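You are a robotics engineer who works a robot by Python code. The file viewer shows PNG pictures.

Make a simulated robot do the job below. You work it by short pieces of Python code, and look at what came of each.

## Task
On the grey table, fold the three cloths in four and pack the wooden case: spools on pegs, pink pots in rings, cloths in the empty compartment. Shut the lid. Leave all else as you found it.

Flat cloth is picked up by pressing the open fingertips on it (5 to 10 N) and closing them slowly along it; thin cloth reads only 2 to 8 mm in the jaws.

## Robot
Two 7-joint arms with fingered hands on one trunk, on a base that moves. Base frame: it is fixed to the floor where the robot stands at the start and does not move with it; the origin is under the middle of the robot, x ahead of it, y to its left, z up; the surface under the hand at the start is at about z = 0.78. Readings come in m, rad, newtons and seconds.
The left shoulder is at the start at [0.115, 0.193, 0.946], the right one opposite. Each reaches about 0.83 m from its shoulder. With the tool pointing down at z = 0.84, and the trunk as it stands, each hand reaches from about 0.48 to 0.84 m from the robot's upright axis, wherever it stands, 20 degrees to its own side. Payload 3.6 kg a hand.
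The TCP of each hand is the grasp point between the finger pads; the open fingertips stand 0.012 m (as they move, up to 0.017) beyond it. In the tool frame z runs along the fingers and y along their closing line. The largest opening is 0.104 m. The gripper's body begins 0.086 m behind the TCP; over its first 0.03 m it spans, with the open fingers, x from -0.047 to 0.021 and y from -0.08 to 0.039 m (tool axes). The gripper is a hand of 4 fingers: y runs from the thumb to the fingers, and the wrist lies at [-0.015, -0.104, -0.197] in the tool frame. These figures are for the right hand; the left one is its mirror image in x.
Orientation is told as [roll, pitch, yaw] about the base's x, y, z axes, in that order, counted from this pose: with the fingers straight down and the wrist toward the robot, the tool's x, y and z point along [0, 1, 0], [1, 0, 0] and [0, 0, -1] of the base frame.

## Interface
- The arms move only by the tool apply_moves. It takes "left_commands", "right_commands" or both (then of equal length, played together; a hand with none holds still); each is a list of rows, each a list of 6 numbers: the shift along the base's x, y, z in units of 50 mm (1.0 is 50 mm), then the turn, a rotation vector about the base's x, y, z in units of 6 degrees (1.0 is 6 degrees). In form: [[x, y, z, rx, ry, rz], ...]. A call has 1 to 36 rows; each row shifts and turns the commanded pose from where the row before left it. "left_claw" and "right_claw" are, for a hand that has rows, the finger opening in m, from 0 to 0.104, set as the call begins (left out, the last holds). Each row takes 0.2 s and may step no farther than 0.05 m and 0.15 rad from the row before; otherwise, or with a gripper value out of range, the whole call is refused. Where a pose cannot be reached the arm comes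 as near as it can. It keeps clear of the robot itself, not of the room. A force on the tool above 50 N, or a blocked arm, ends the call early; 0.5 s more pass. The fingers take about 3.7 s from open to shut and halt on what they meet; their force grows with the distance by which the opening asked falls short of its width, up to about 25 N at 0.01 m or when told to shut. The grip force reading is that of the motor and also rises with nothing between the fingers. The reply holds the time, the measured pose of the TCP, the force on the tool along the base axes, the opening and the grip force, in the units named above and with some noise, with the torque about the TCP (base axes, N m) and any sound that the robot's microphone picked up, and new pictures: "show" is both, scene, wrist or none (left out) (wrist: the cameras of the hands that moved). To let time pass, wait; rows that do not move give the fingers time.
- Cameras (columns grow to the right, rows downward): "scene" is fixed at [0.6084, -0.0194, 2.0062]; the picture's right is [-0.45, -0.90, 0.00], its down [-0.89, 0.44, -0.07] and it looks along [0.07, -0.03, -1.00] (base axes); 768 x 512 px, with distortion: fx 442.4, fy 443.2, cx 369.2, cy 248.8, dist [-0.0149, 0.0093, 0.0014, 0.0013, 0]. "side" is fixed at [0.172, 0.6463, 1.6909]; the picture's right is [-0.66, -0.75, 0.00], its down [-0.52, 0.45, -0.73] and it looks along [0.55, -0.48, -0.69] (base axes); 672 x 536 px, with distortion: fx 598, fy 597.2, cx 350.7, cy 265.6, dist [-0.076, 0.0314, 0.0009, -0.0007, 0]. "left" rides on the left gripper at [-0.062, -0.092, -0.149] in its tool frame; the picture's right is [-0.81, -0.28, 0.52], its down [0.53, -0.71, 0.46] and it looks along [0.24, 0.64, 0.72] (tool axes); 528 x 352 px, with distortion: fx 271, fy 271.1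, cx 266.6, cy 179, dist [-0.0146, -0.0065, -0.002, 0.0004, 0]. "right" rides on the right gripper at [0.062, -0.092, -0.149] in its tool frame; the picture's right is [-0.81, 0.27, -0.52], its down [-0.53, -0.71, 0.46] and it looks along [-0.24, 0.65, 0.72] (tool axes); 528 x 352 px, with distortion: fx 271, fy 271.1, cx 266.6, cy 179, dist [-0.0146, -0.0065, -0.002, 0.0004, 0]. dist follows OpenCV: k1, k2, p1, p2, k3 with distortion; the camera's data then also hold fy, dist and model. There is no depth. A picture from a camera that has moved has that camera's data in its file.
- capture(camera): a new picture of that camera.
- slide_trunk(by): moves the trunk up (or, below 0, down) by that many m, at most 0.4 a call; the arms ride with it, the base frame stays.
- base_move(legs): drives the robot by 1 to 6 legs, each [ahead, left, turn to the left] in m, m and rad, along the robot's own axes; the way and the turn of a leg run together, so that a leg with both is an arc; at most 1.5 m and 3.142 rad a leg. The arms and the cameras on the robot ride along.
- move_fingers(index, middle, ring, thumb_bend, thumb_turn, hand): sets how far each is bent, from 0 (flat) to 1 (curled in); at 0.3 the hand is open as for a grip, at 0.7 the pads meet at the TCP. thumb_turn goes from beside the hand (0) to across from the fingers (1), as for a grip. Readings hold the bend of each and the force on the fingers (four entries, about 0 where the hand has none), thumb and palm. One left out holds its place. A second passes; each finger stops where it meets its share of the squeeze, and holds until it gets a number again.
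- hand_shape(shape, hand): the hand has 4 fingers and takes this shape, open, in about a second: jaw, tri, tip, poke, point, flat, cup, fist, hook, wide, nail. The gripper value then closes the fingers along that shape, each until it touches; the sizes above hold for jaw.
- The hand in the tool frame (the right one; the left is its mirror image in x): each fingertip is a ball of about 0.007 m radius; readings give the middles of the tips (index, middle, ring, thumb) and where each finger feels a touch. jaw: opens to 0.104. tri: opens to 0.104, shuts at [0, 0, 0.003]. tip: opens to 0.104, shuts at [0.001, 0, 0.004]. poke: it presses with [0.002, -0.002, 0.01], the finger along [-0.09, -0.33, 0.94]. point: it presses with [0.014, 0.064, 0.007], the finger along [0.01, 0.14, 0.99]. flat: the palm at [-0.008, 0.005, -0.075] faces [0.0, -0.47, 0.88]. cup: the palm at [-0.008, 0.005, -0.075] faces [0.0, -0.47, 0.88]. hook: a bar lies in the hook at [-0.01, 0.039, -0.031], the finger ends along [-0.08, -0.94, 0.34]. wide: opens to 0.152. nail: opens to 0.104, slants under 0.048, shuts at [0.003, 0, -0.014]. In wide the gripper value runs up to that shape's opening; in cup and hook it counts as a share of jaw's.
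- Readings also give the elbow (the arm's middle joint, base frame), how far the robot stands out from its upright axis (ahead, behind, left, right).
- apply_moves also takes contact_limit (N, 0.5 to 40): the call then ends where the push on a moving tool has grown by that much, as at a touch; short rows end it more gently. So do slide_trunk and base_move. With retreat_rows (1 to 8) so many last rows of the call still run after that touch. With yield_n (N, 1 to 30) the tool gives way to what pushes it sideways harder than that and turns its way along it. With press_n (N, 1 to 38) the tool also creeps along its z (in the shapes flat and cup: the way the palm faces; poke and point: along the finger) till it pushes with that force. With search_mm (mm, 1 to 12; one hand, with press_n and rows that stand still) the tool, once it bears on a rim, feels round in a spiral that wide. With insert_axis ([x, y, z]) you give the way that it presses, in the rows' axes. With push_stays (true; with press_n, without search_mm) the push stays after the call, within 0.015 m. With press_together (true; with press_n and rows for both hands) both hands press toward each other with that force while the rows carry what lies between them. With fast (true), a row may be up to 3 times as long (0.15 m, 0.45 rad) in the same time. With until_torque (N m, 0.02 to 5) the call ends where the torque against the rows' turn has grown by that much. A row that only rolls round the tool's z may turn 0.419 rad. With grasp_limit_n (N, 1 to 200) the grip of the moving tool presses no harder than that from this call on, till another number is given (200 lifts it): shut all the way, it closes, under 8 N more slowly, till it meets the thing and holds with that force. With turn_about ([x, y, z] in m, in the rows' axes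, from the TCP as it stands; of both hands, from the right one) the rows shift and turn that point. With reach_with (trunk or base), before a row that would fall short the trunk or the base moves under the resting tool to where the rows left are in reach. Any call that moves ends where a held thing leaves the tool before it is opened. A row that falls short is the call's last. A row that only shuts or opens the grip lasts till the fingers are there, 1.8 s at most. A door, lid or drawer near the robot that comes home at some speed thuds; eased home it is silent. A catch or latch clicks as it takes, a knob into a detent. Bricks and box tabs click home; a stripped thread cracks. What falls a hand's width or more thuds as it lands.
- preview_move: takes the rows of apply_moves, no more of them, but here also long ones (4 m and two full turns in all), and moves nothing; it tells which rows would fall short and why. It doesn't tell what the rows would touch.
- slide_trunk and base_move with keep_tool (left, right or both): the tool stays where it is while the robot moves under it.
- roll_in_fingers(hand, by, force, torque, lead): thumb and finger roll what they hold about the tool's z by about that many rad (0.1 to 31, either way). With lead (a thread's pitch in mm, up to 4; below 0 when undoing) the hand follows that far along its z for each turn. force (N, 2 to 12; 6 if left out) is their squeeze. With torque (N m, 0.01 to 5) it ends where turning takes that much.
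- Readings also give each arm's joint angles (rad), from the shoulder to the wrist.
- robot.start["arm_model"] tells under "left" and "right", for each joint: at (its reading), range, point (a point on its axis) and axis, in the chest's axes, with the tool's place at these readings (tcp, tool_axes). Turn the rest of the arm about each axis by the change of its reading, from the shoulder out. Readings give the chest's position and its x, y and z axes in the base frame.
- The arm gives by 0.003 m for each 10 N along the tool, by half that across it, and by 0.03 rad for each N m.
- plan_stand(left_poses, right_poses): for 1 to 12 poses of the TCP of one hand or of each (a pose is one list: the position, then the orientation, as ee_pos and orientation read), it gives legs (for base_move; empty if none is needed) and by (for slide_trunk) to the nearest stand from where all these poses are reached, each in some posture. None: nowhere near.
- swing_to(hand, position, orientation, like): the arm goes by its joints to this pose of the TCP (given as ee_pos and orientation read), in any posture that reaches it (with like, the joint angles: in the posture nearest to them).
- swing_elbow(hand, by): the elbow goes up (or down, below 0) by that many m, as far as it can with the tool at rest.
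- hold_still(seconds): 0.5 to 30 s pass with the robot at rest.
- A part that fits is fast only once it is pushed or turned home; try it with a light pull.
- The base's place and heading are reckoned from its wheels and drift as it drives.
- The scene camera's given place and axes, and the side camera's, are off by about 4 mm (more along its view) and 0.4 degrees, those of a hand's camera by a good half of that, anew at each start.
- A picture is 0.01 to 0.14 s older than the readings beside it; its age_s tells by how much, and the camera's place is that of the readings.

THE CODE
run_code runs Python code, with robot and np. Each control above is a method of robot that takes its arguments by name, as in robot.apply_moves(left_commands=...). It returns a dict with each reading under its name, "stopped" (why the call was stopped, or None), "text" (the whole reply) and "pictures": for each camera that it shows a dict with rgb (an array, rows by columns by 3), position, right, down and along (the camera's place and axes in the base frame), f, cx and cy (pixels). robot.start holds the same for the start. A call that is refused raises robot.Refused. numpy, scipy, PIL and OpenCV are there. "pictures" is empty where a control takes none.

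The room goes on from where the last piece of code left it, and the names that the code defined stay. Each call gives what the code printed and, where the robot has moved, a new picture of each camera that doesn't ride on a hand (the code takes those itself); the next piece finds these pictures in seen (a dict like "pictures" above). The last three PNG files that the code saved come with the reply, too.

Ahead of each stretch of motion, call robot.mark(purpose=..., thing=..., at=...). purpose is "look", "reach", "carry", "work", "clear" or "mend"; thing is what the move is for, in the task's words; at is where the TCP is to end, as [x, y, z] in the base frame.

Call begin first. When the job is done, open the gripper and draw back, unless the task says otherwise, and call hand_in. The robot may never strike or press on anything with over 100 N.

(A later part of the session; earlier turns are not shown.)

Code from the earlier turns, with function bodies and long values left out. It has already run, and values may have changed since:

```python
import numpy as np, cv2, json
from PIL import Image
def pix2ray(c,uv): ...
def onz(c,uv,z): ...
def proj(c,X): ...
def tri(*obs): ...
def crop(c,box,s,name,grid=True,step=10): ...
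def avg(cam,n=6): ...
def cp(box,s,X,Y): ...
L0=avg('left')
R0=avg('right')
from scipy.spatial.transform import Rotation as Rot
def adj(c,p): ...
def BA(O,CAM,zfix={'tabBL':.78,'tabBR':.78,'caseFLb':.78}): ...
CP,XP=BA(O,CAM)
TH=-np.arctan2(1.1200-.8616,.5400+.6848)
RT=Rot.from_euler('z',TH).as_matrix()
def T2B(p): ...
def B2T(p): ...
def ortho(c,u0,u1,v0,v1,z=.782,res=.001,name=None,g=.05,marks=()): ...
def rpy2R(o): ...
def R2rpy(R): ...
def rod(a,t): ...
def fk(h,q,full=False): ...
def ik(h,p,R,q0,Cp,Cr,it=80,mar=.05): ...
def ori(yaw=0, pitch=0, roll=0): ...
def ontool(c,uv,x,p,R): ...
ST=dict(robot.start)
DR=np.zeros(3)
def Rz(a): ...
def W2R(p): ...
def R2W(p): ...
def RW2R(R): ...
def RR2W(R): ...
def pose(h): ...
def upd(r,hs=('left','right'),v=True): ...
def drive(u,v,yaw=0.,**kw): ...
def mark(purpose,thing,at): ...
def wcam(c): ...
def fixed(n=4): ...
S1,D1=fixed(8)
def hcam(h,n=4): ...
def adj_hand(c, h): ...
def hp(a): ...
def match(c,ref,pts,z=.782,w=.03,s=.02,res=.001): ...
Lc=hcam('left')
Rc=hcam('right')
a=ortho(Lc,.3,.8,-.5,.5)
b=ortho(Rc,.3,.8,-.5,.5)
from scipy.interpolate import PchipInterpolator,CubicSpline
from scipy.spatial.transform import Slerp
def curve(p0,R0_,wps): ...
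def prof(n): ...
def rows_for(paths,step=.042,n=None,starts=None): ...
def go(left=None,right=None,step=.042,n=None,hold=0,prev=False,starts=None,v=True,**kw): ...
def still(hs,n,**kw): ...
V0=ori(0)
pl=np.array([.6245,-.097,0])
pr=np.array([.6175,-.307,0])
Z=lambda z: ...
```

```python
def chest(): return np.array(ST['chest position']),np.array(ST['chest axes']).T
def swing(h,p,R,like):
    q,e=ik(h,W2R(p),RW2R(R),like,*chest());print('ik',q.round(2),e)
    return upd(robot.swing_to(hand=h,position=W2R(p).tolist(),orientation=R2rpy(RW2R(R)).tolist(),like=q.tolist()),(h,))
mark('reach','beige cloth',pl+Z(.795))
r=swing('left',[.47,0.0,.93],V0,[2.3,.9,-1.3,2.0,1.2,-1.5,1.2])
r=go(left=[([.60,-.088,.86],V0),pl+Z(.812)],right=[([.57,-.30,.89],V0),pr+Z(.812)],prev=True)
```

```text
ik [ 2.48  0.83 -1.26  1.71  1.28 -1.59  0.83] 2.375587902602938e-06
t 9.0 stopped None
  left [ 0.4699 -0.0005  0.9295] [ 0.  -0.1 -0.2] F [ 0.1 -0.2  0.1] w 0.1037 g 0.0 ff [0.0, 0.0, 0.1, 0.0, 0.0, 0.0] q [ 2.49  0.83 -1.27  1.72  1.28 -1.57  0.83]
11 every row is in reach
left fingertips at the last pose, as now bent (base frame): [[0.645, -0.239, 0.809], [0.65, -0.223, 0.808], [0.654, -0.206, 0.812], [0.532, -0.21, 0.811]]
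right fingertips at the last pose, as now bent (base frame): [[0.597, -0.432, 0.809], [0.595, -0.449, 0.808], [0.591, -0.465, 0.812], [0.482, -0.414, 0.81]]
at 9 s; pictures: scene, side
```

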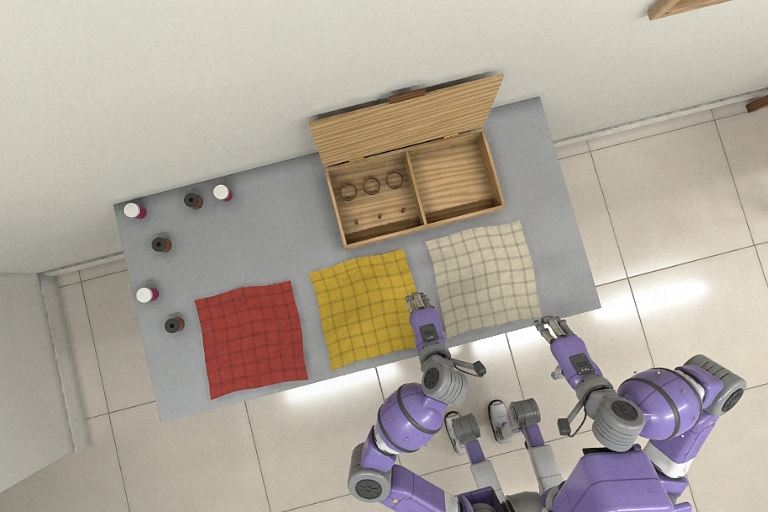

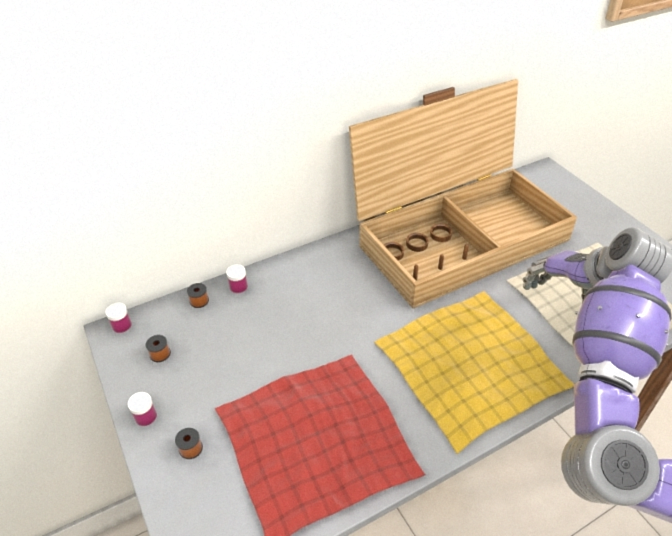

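```python
r=go(left=[([.595,-.085,.865],V0),pl+Z(.806)],right=[([.57,-.30,.89],V0),pr+Z(.806)],left_claw=.045,right_claw=.045)
def wrists(name='w.png',s=1.5):
    global Lc,Rc
    Lc=hcam('left',3);Rc=hcam('right',3)
    Image.fromarray(cv2.resize(np.hstack([Lc['rgb'],Rc['rgb']]),None,fx=s,fy=s,interpolation=cv2.INTER_CUBIC)).save(name)
wrists()
print(ST['left_fingertips'],ST['right_fingertips'],ST['left_bend'],ST['chest position'])
```

```text
t 11.7 stopped None
  left [ 0.6245 -0.0972  0.807 ] [-0.1  0.2  0.3] F [0.2 0.  0.3] w 0.0448 g 0.1 ff [0.0, 0.0, 0.0, 0.0, 0.0, 0.1] q [ 2.31  0.3  -1.38  0.94  1.08 -1.23  0.67]
  right [ 0.6171 -0.3067  0.806 ] [ 0.   0.2 -0.1] F [-0.1 -0.   0. ] w 0.0446 g 0.0 ff [0.0, 0.0, 0.0, 0.0, 0.0, 0.0] q [ 2.32  0.36 -1.43  1.02 -2.02  1.22 -2.44]
  extra {"left joints allow a turn about the tool's z of": [0.698, -0.698], "right joints allow a turn about the tool's z of": [0.873, -0.349]}
[[-0.0061, 0.0291, 0.0034], [0.0114, 0.0301, 0.0045], [0.0263, 0.0303, 0.0], [0.0004, -0.0297, 0.0027]] [[0.006, 0.0304, 0.004], [-0.0103, 0.0292, 0.0047], [-0.0272, 0.0302, -0.0001], [0.0001, -0.0301, 0.0025]] [0.53, 0.53, 0.53, 0.52, 1.0] [-0.0881, -0.1799, 0.9581]
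at 12 s; pictures: scene, side, w.png
```

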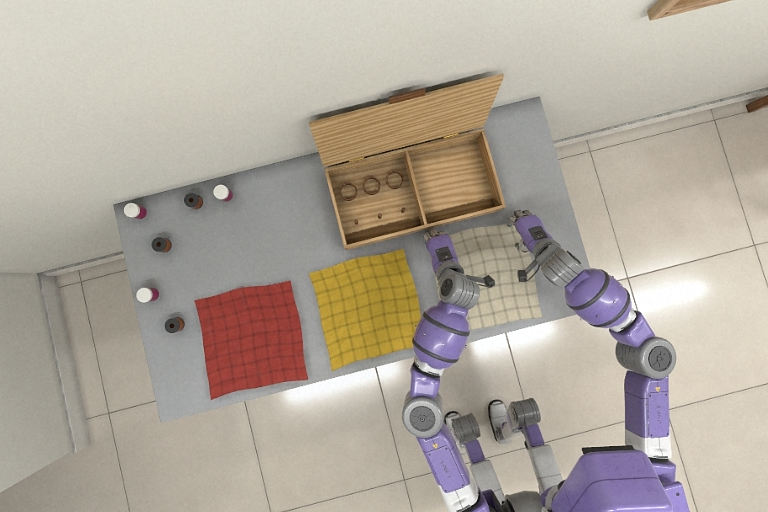

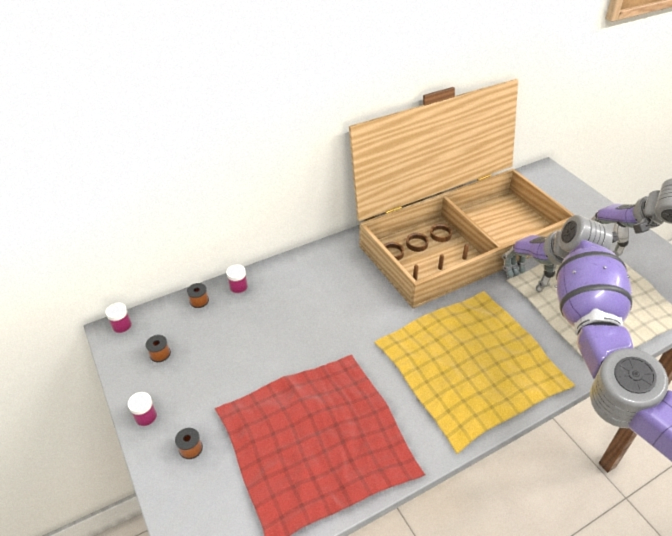

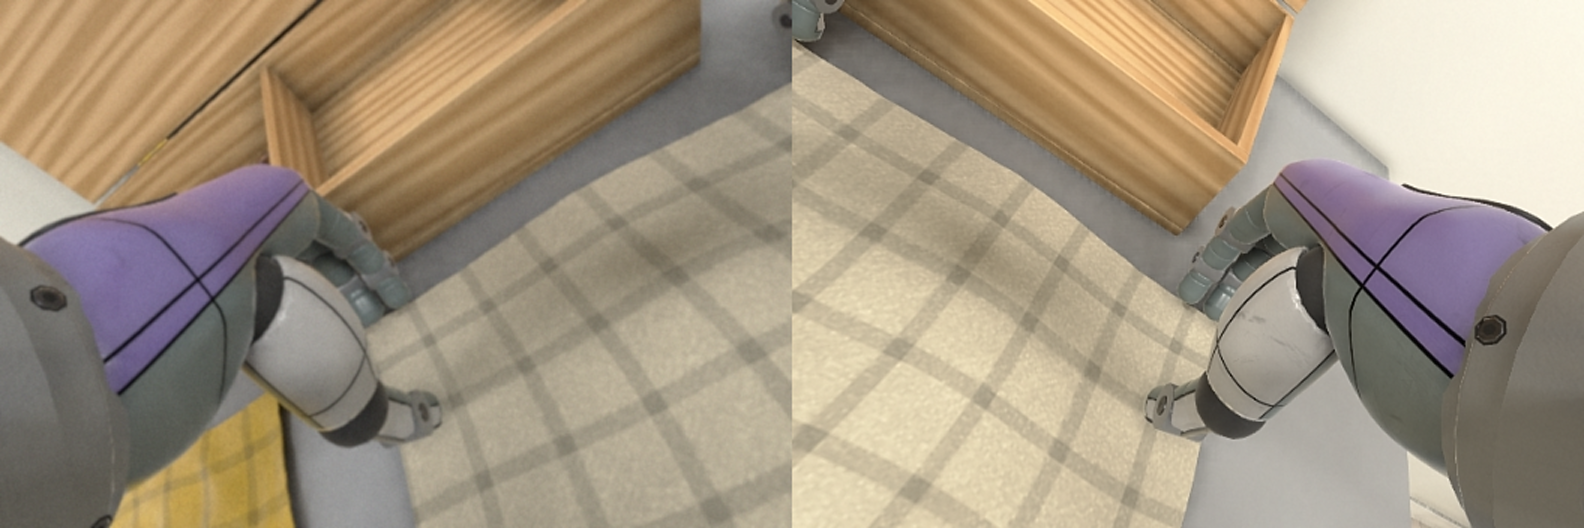

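```python
def tips(h):
    p,R=pose(h);return np.array(ST[h+'_fingertips'])@R.T+p
print(tips('left').round(3),tips('right').round(3))
a=ortho(Lc,.55,.72,-.22,-.02,res=.0004,z=.784,marks=tips('left'));b=ortho(Rc,.55,.72,-.38,-.18,res=.0004,z=.784,marks=tips('right'))
Image.fromarray(np.hstack([a,b])).save('a.png')
mark('work','beige cloth',pl+Z(.793))
r=go(left=[pl+Z(.797)],right=[pr+Z(.797)],n=2)
r=still(('left','right'),4,press_n=7)
wrists()
print(r['text'])
```

```text
[[ 0.654 -0.103  0.803]
 [ 0.654 -0.086  0.802]
 [ 0.655 -0.071  0.807]
 [ 0.595 -0.097  0.804]] [[ 0.648 -0.301  0.802]
 [ 0.646 -0.317  0.801]
 [ 0.647 -0.334  0.806]
 [ 0.587 -0.307  0.804]]
t 12.6 stopped None
  left [ 0.6246 -0.0968  0.7967] [-0.1  0.2  0.3] F [-0.1 -0.1  0. ] w 0.0448 g 0.0 ff [0.1, 0.1, 0.0, 0.1, 0.1, 0.0] q [ 2.3   0.31 -1.42  0.95  1.1  -1.2   0.69]
  right [ 0.6181 -0.3078  0.7973] [ 0.   0.2 -0.2] F [-0.3  0.1  0. ] w 0.0446 g 0.0 ff [0.0, 0.1, 0.0, 0.0, 0.0, 0.0] q [ 2.31  0.37 -1.43  1.02 -2.03  1.2  -2.44]
  extra {"left joints allow a turn about the tool's z of": [0.698, -0.698], "right joints allow a turn about the tool's z of": [0.873, -0.349]}
t 13.6 stopped None
  left [ 0.6245 -0.097   0.7922] [-0.2 -0.3  0.3] F [0.5 0.5 7.7] w 0.0454 g 0.0 ff [0.0, 0.0, 0.1, 0.0, 0.0, 0.1] q [ 2.29  0.31 -1.42  0.96  1.09 -1.18  0.7 ]
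  right [ 0.618  -0.3073  0.7931] [ 0.  -0.3 -0.2] F [ 0.1 -0.1  6.2] w 0.0454 g 0.0 ff [0.0, 0.0, 0.0, 0.1, 0.0, 0.0] q [ 2.3   0.37 -1.44  1.03 -2.04  1.19 -2.43]
  extra {'left_mean force': [0.17, 0.08, 2.97], 'right_mean force': [-0.11, 0.04, 2.79], "left joints allow a turn about the tool's z of": [0.698, -0.873], "right joints allow a turn about the tool's z of": [0.873, -0.349]}
clock: 13.6
left_ee_pos: [0.5894, -0.222, 0.7922]
left_orientation: [-0.004, -0.005, -0.202]
left_contact_force: [0.6, 0.4, 7.7]
left_mean force: [0.17, 0.08, 2.97]
left_moment: [0.01, -0.08, 0.02]
left_width: 0.0454
left_gripper_force: 0.0
left_shape: jaw
left_bend: [0.53, 0.53, 0.53, 0.52, 1.0]
left_finger forces: [0.0, 0.0, 0.1, 0.0, 0.0, 0.1]
left_fingertips: [[-0.0061, 0.0291, 0.0034], [0.0114, 0.0301, 0.0045], [0.0263, 0.0303, 0.0], [0.0004, -0.0297, 0.0027]]
left_joint angles: [2.292, 0.311, -1.417, 0.956, 1.086, -1.185, 0.7]
left_elbow: [0.279, 0.009, 0.952]
right_ee_pos: [0.5396, -0.4264, 0.7931]
right_orientation: [0.0, -0.005, -0.211]
right_contact_force: [0.1, -0.1, 6.2]
right_mean force: [-0.11, 0.04, 2.79]
right_moment: [-0.07, -0.03, -0.01]
right_width: 0.0454
right_gripper_force: 0.0
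right_shape: jaw
right_bend: [0.53, 0.53, 0.53, 0.52, 1.0]
right_finger forces: [0.0, 0.0, 0.0, 0.1, 0.0, 0.0]
right_fingertips: [[0.0055, 0.0293, 0.0038], [-0.0103, 0.0292, 0.0047], [-0.0272, 0.0302, -0.0001], [0.0001, -0.0301, 0.0025]]
right_joint angles: [2.299, 0.37, -1.436, 1.03, -2.044, 1.189, -2.426]
right_elbow: [0.164, -0.517, 0.954]
left joints allow a turn about the tool's z of: [0.698, -0.873]
right joints allow a turn about the tool's z of: [0.873, -0.349]
trunk travel left (down, up): [-0.177, 0.359]
robot x, y, heading: [-0.1884, -0.159, -0.208]
stands out: [0.84, 0.3, 0.33, 0.35]
chest position: [-0.0893, -0.1797, 0.9588]
chest axes: [[0.7417, -0.1554, -0.6525], [0.205, 0.9788, 0.0], [0.6387, -0.1338, 0.7578]]
at 14 s; pictures: scene, side, a.png, w.png
```

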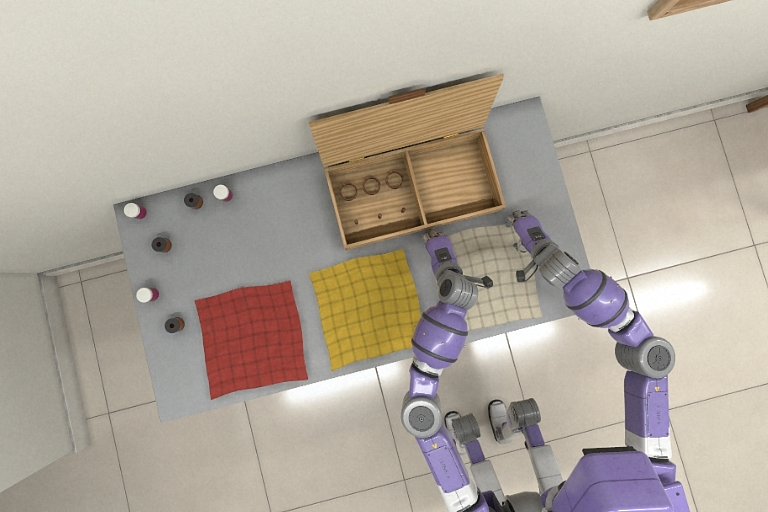

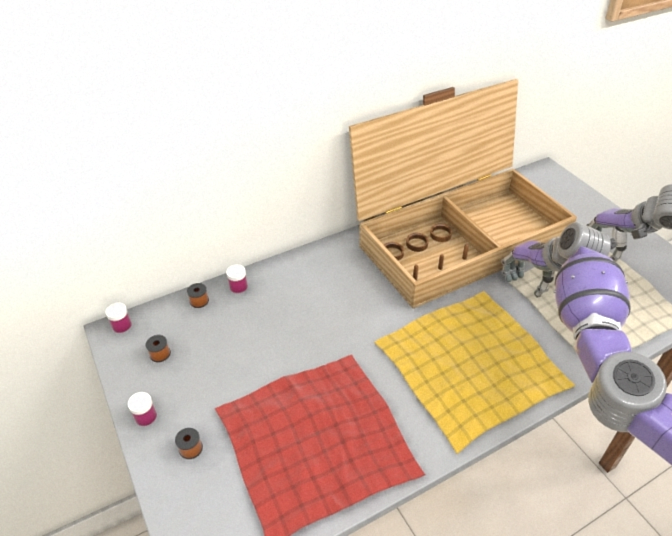

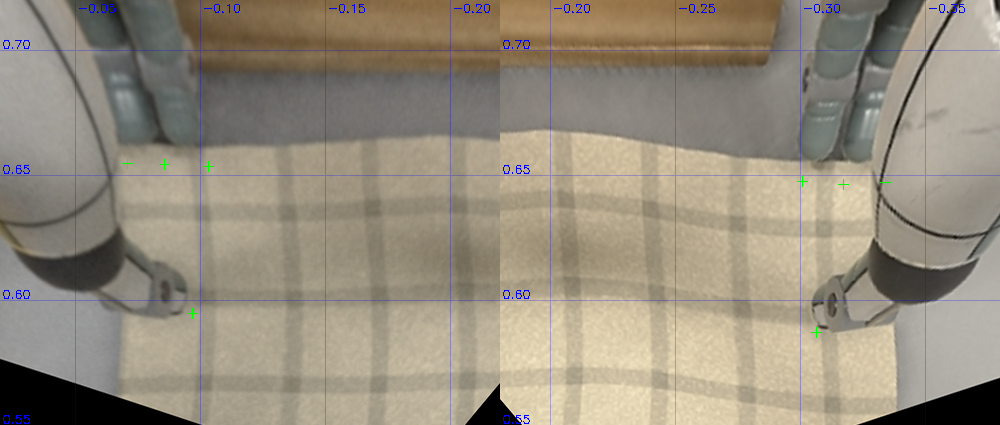

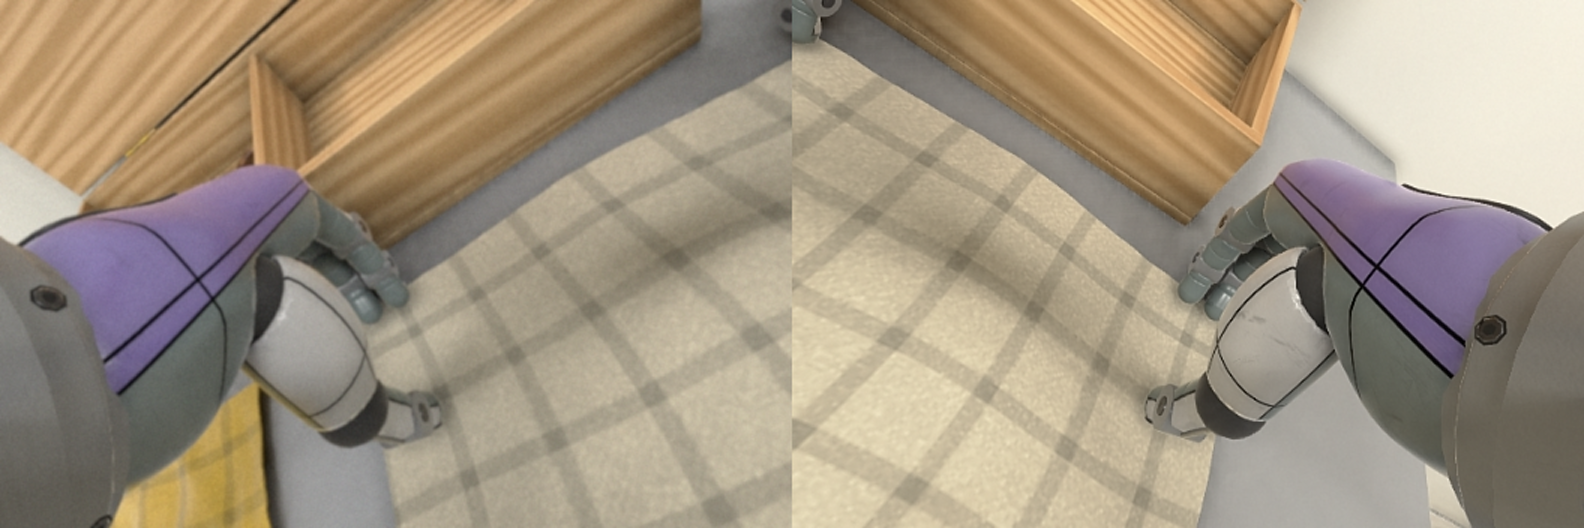

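```python
r=still(('left','right'),9,press_n=7,left_claw=0.,right_claw=0.)
wrists()
print(ST['left_fingertips'],ST['right_fingertips'])
```

```text
t 18.2 stopped None
  left [ 0.6236 -0.0975  0.7933] [-0.2 -0.1  0.3] F [-0.6 -1.4  7. ] w 0.0 g 25.3 ff [0.0, 0.0, 0.0, 0.0, 0.1, 0.0] q [ 2.29  0.31 -1.41  0.96  1.09 -1.19  0.7 ]
  right [ 0.6177 -0.3069  0.7937] [ 0.3 -0.4 -0.1] F [-0.2  0.3  6.7] w 0.0 g 25.0 ff [0.0, 0.0, 0.0, 0.1, 0.0, 0.1] q [ 2.3   0.37 -1.44  1.03 -2.04  1.19 -2.42]
  extra {'left_mean force': [-0.91, -1.23, 6.94], 'right_mean force': [-0.04, 0.46, 6.62], "left joints allow a turn about the tool's z of": [0.698, -0.873], "right joints allow a turn about the tool's z of": [0.873, -0.349]}
[[-0.0056, 0.0061, 0.0048], [0.0097, 0.002, 0.0029], [0.0265, 0.0002, 0.0011], [-0.001, -0.0084, 0.0038]] [[0.0072, 0.0028, 0.0032], [-0.0126, -0.0008, 0.0035], [-0.0271, 0.0004, 0.0016], [0.0013, -0.0081, 0.0036]]
at 18 s; pictures: scene, side, w.png
```

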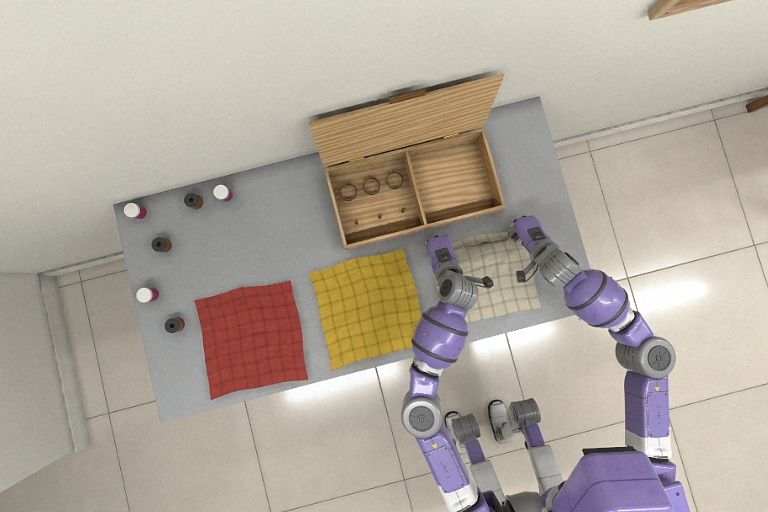

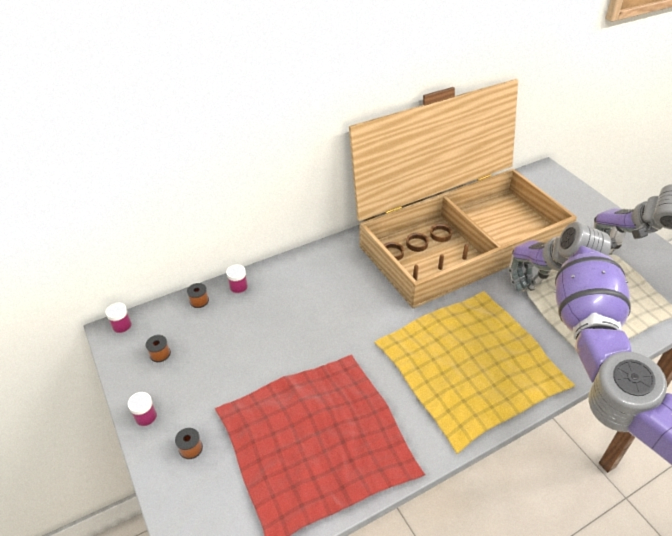

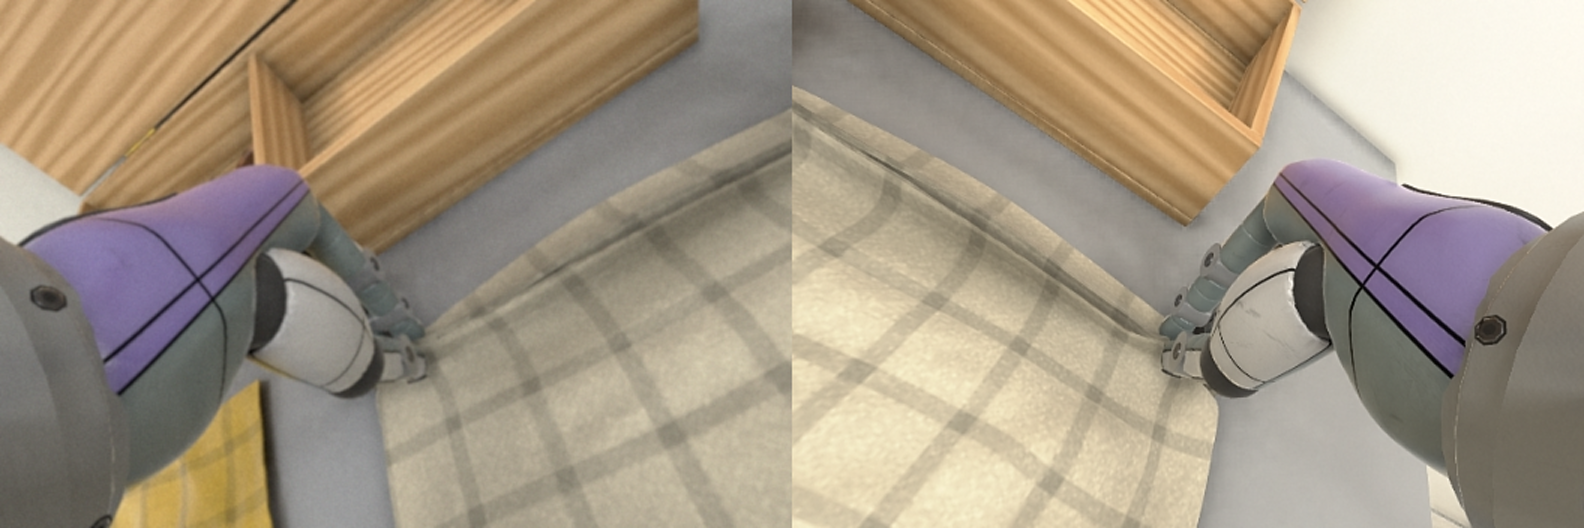

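```python
a=crop(Lc,(200,130,400,300),4,'a.png',grid=False);b=crop(Rc,(128,130,328,300),4,'a.png',grid=False)
Image.fromarray(np.hstack([a,b])).save('a.png')
S,D=fixed(3)
Image.fromarray(np.hstack([ortho(S,.33,.72,-.4,0.02,res=.0006),ortho(D,.33,.72,-.4,0.02,res=.0006)])).save('b.png')
```

```text
at 18 s; pictures: a.png, b.png
```

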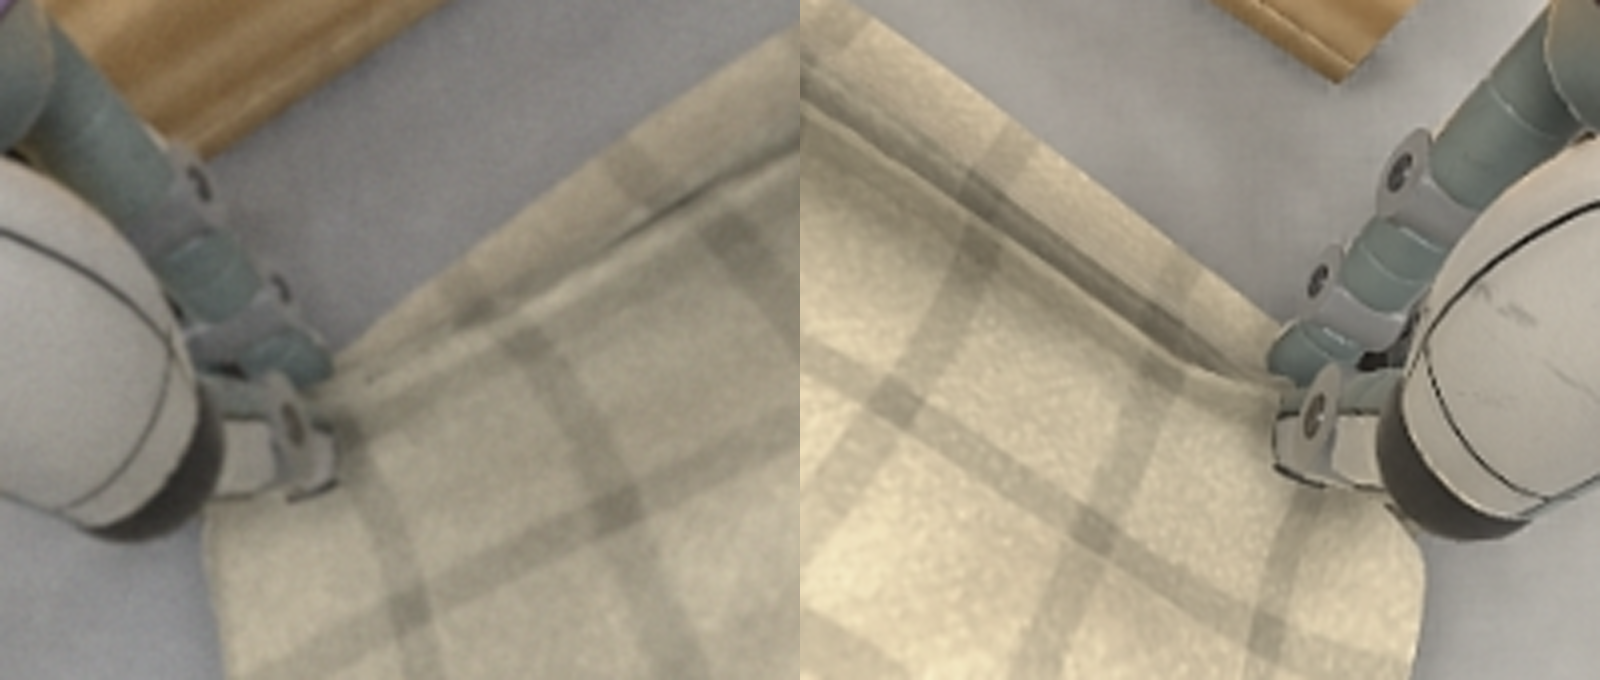

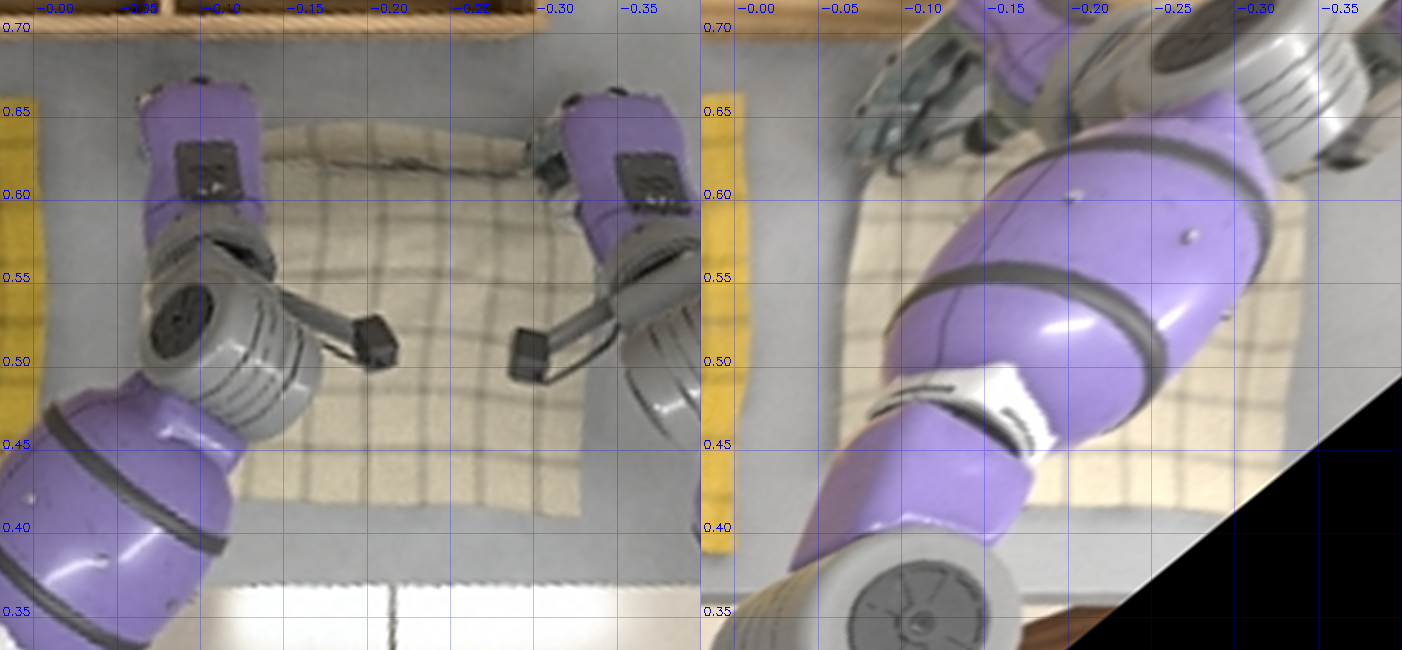

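```python
mark('work','beige cloth',[.485,-.092,.805])
def A(du,z,dv=0): return dict(left=pl+[du,dv,z],right=pr+[du,dv,z])
def both(pts,R=None,**kw):
    return go(left=[(pl+[du,dv,z],V0 if R is None else R) for du,dv,z in pts],right=[(pr+[du,dv,z],V0 if R is None else R) for du,dv,z in pts],**kw)
r=both([(-.012,0,.825),(-.04,.002,.85),(-.075,.003,.858)],step=.018)
wrists()
```

```text
t 20.4 stopped None
  left [ 0.5497 -0.0936  0.8531] [-0.2  0.2 -0.2] F [-0.  -1.7  0. ] w 0.0 g 24.4 ff [0.1, 0.1, 0.1, 0.0, 0.0, 0.0] q [ 2.38  0.51 -1.38  1.41  1.12 -1.41  0.89]
  right [ 0.5425 -0.3045  0.8524] [-0.2  0.4 -0.2] F [-0.2  1.5 -0.2] w 0.0 g 25.2 ff [0.0, 0.0, 0.1, 0.1, 0.0, 0.0] q [ 2.4   0.54 -1.4   1.45 -2.01  1.41 -2.23]
  extra {"left joints allow a turn about the tool's z of": [1.396, -1.396], "right joints allow a turn about the tool's z of": [1.571, -0.524]}
at 20 s; pictures: scene, side, w.png
```

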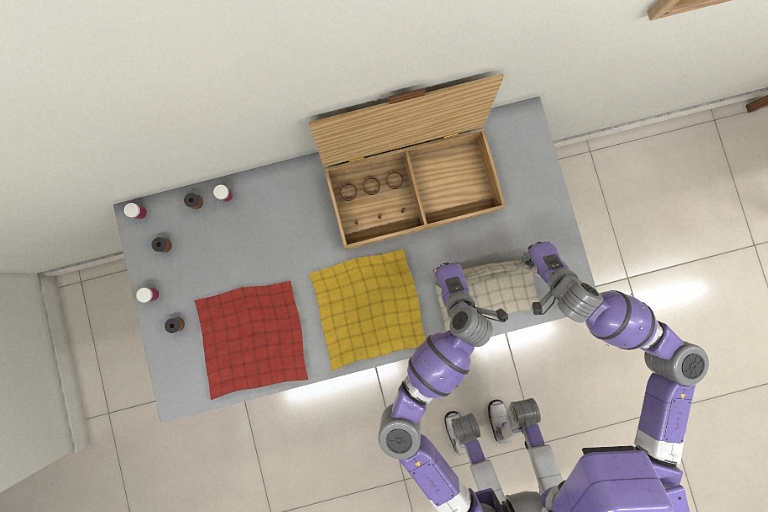

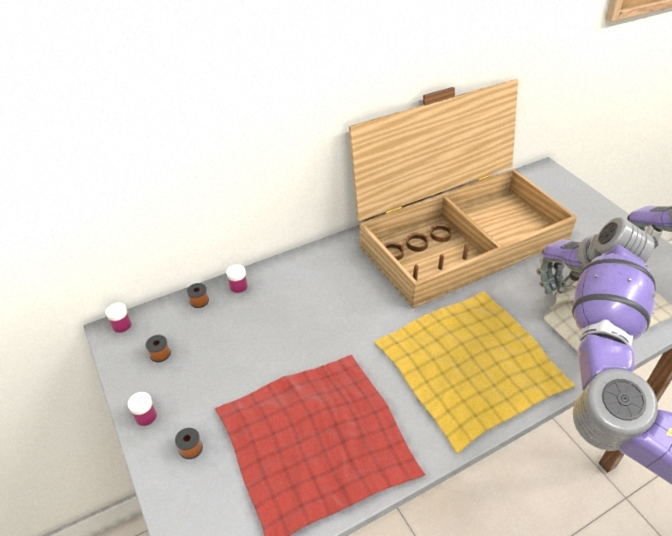

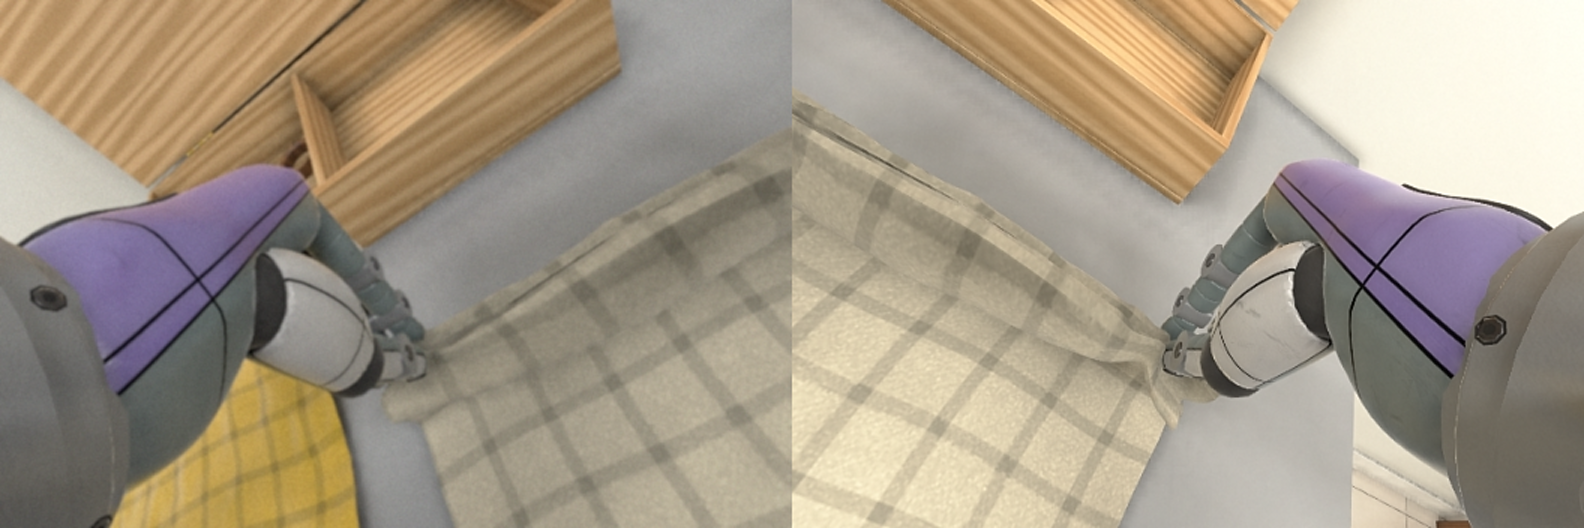

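```python
S,D=fixed(3)
Image.fromarray(np.hstack([ortho(S,.33,.72,-.4,0.02,res=.0006),ortho(D,.33,.72,-.4,0.02,res=.0006)])).save('b.png')
Image.fromarray(np.hstack([ortho(Lc,.33,.72,-.4,0.02,res=.0006),ortho(Rc,.33,.72,-.4,0.02,res=.0006)])).save('c.png')
a=crop(D,(520,230,672,380),6,'a.png',grid=False)
```

```text
at 20 s; pictures: b.png, c.png, a.png
```

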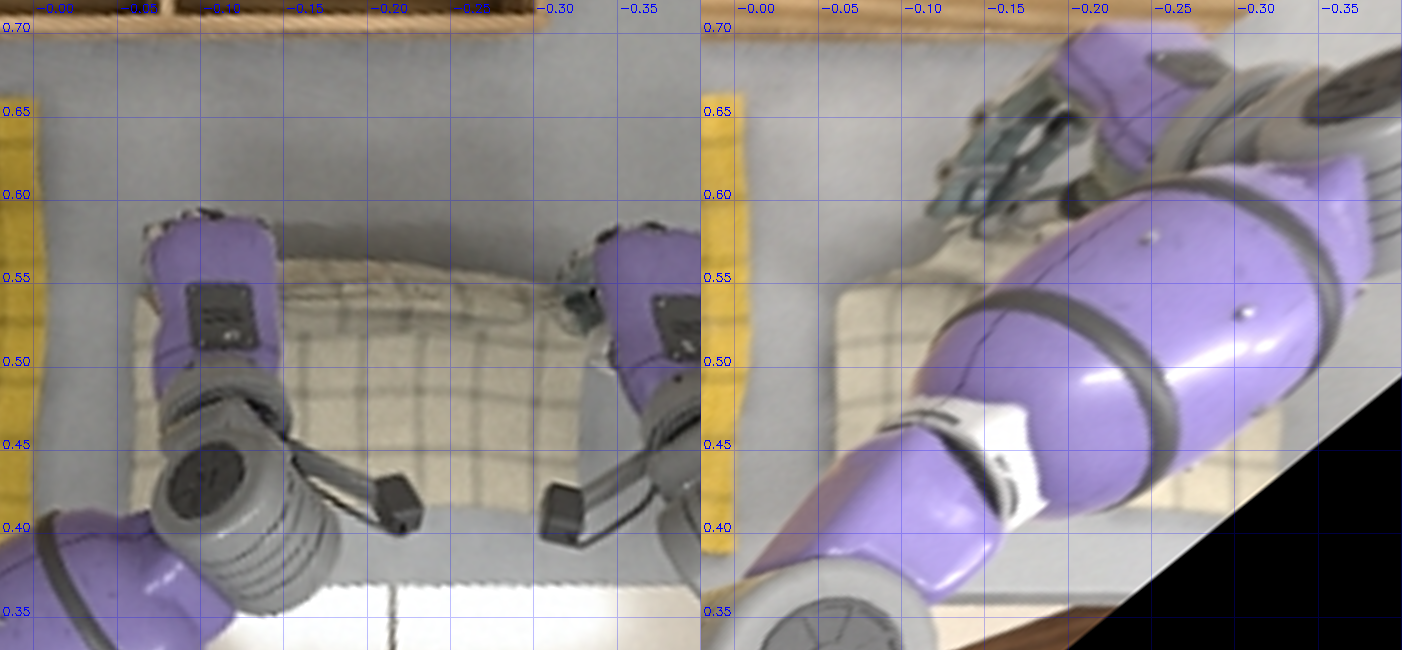

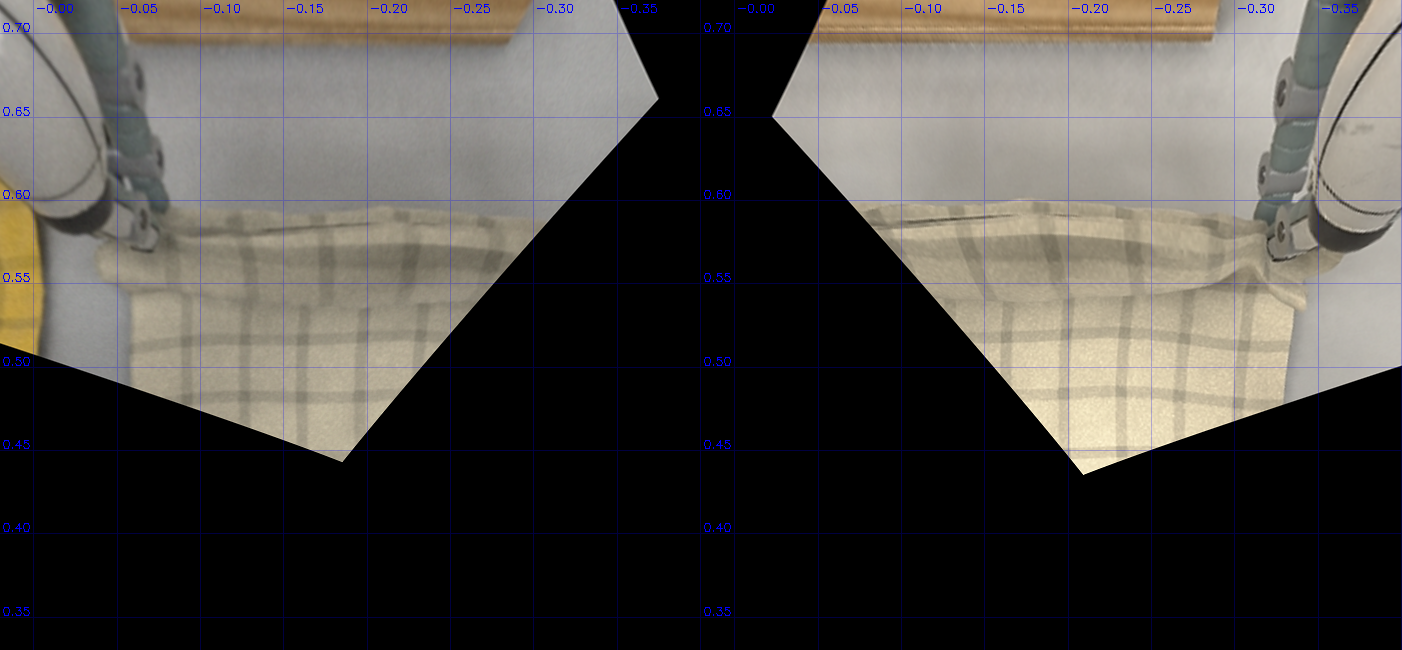

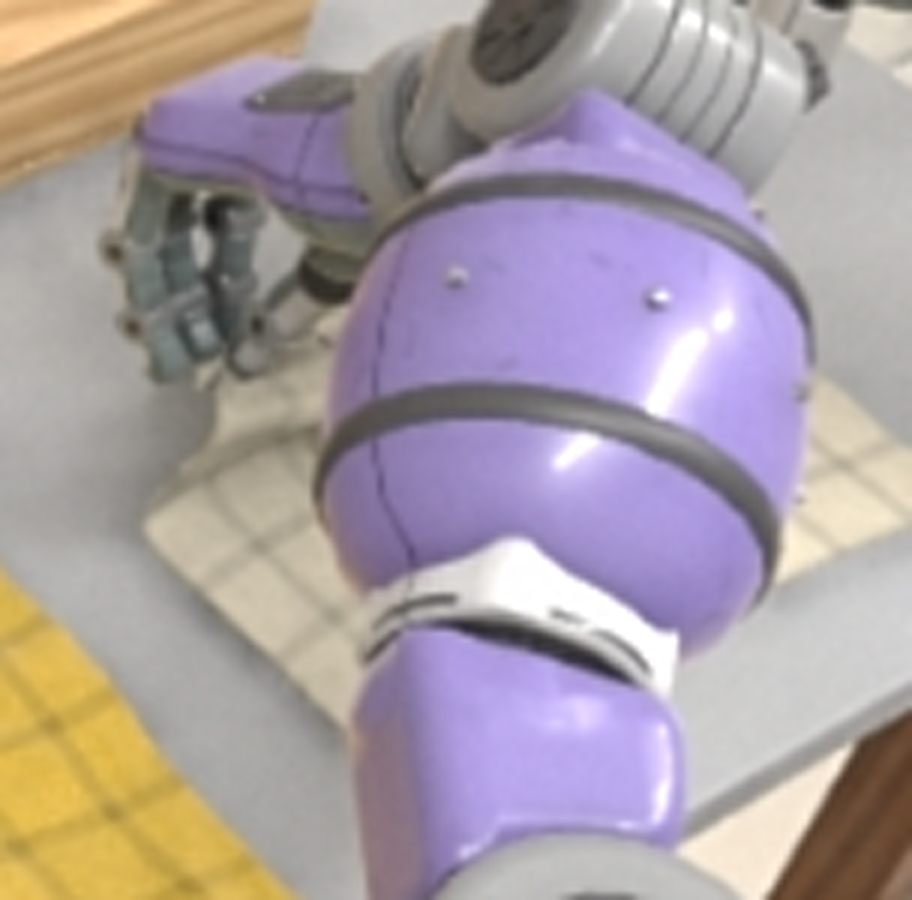

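```python
for pit in(25,35,45):
    go(left=[([.52,-.093,.848],ori(0,pit*.6)),([.492,-.092,.822],ori(0,pit))],right=[([.513,-.302,.848],ori(0,pit*.6)),([.485,-.299,.822],ori(0,pit))],step=.03,prev=True)
```

```text
7 every row is in reach
left fingertips at the last pose, as now bent (base frame): [[0.468, -0.197, 0.82], [0.467, -0.18, 0.819], [0.468, -0.163, 0.821], [0.457, -0.189, 0.815]]
right fingertips at the last pose, as now bent (base frame): [[0.418, -0.386, 0.82], [0.41, -0.403, 0.819], [0.407, -0.417, 0.821], [0.407, -0.39, 0.816]]
9 every row is in reach
left fingertips at the last pose, as now bent (base frame): [[0.468, -0.197, 0.821], [0.468, -0.18, 0.82], [0.468, -0.163, 0.821], [0.458, -0.189, 0.815]]
right fingertips at the last pose, as now bent (base frame): [[0.418, -0.386, 0.821], [0.41, -0.403, 0.819], [0.407, -0.417, 0.821], [0.408, -0.39, 0.815]]
11 right hand would fall short: row 9, 10, 11 (row 9: joint 5 at its end (1 is at the shoulder); short by 0.004 m and 0.035 rad; another posture of the arm reaches the last pose; with reach_with the robot looks for a place from which the rows are in reach)
left fingertips at the last pose, as now bent (base frame): [[0.468, -0.197, 0.823], [0.468, -0.18, 0.821], [0.468, -0.163, 0.822], [0.459, -0.19, 0.814]]
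right fingertips at the last pose, as now bent (base frame): [[0.418, -0.386, 0.822], [0.41, -0.403, 0.819], [0.407, -0.417, 0.822], [0.409, -0.39, 0.815]]
at 20 s; pictures: scene, side
```

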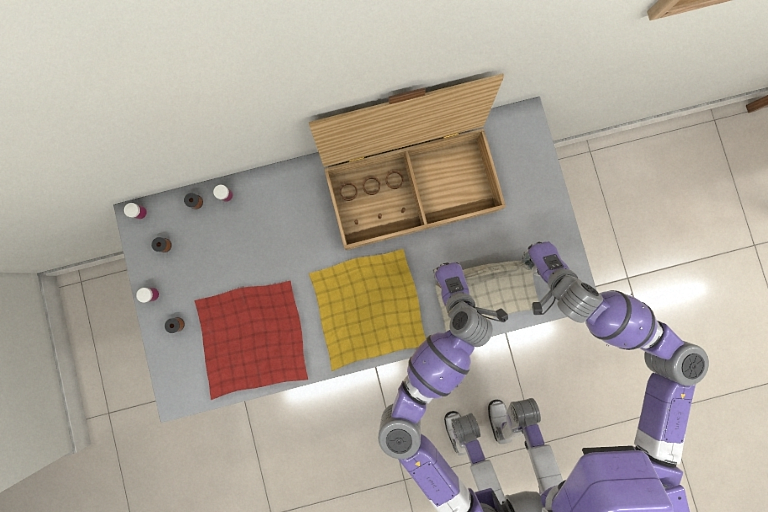

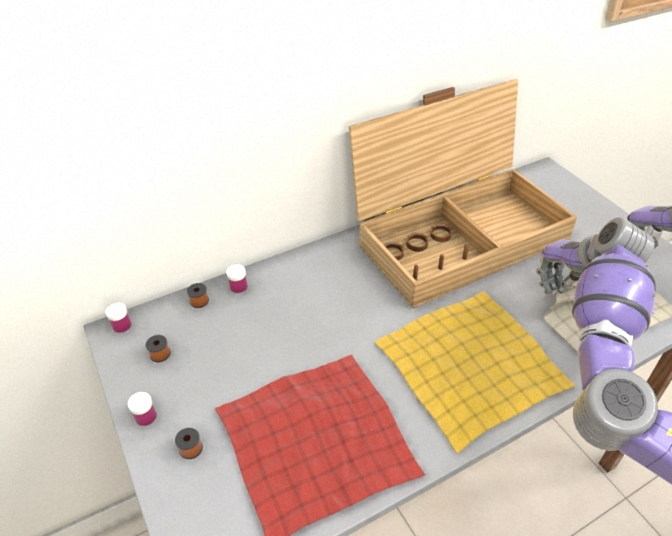

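```python
pit=36
r=go(left=[([.517,-.093,.845],ori(0,pit*.6)),([.485,-.093,.818],ori(0,pit))],right=[([.51,-.301,.845],ori(0,pit*.6)),([.478,-.298,.818],ori(0,pit))],step=.03)
wrists()
def look(u0,u1,v0,v1,name='b.png',res=.0006,z=.785):
    global S,D
    S,D=fixed(3)
    Image.fromarray(np.hstack([ortho(S,u0,u1,v0,v1,res=res,z=z),ortho(D,u0,u1,v0,v1,res=res,z=z)])).save(name)
look(.33,.72,-.4,.02)
```

```text
t 23.3 stopped None
  left [ 0.4867 -0.0925  0.8181] [  0.3 -36.   -0. ] F [-0.4 -0.2 -0.7] w 0.0 g 25.2 ff [0.0, 0.0, 0.1, 0.0, 0.1, 0.0] q [ 2.15  0.79 -1.54  2.18  0.19 -1.4   1.51]
  right [ 0.4784 -0.2981  0.8178] [ -0.2 -35.8   0.1] F [-0.2  0.5 -0.5] w 0.0 g 25.5 ff [0.1, 0.0, 0.0, 0.0, 0.0, 0.0] q [ 2.61  0.72 -2.07  2.21 -2.87  1.33 -1.26]
  extra {"left joints allow a turn about the tool's z of": [1.222, -1.571], "right joints allow a turn about the tool's z of": [5.236, 0.0]}
at 24 s; pictures: scene, side, w.png, b.png
```

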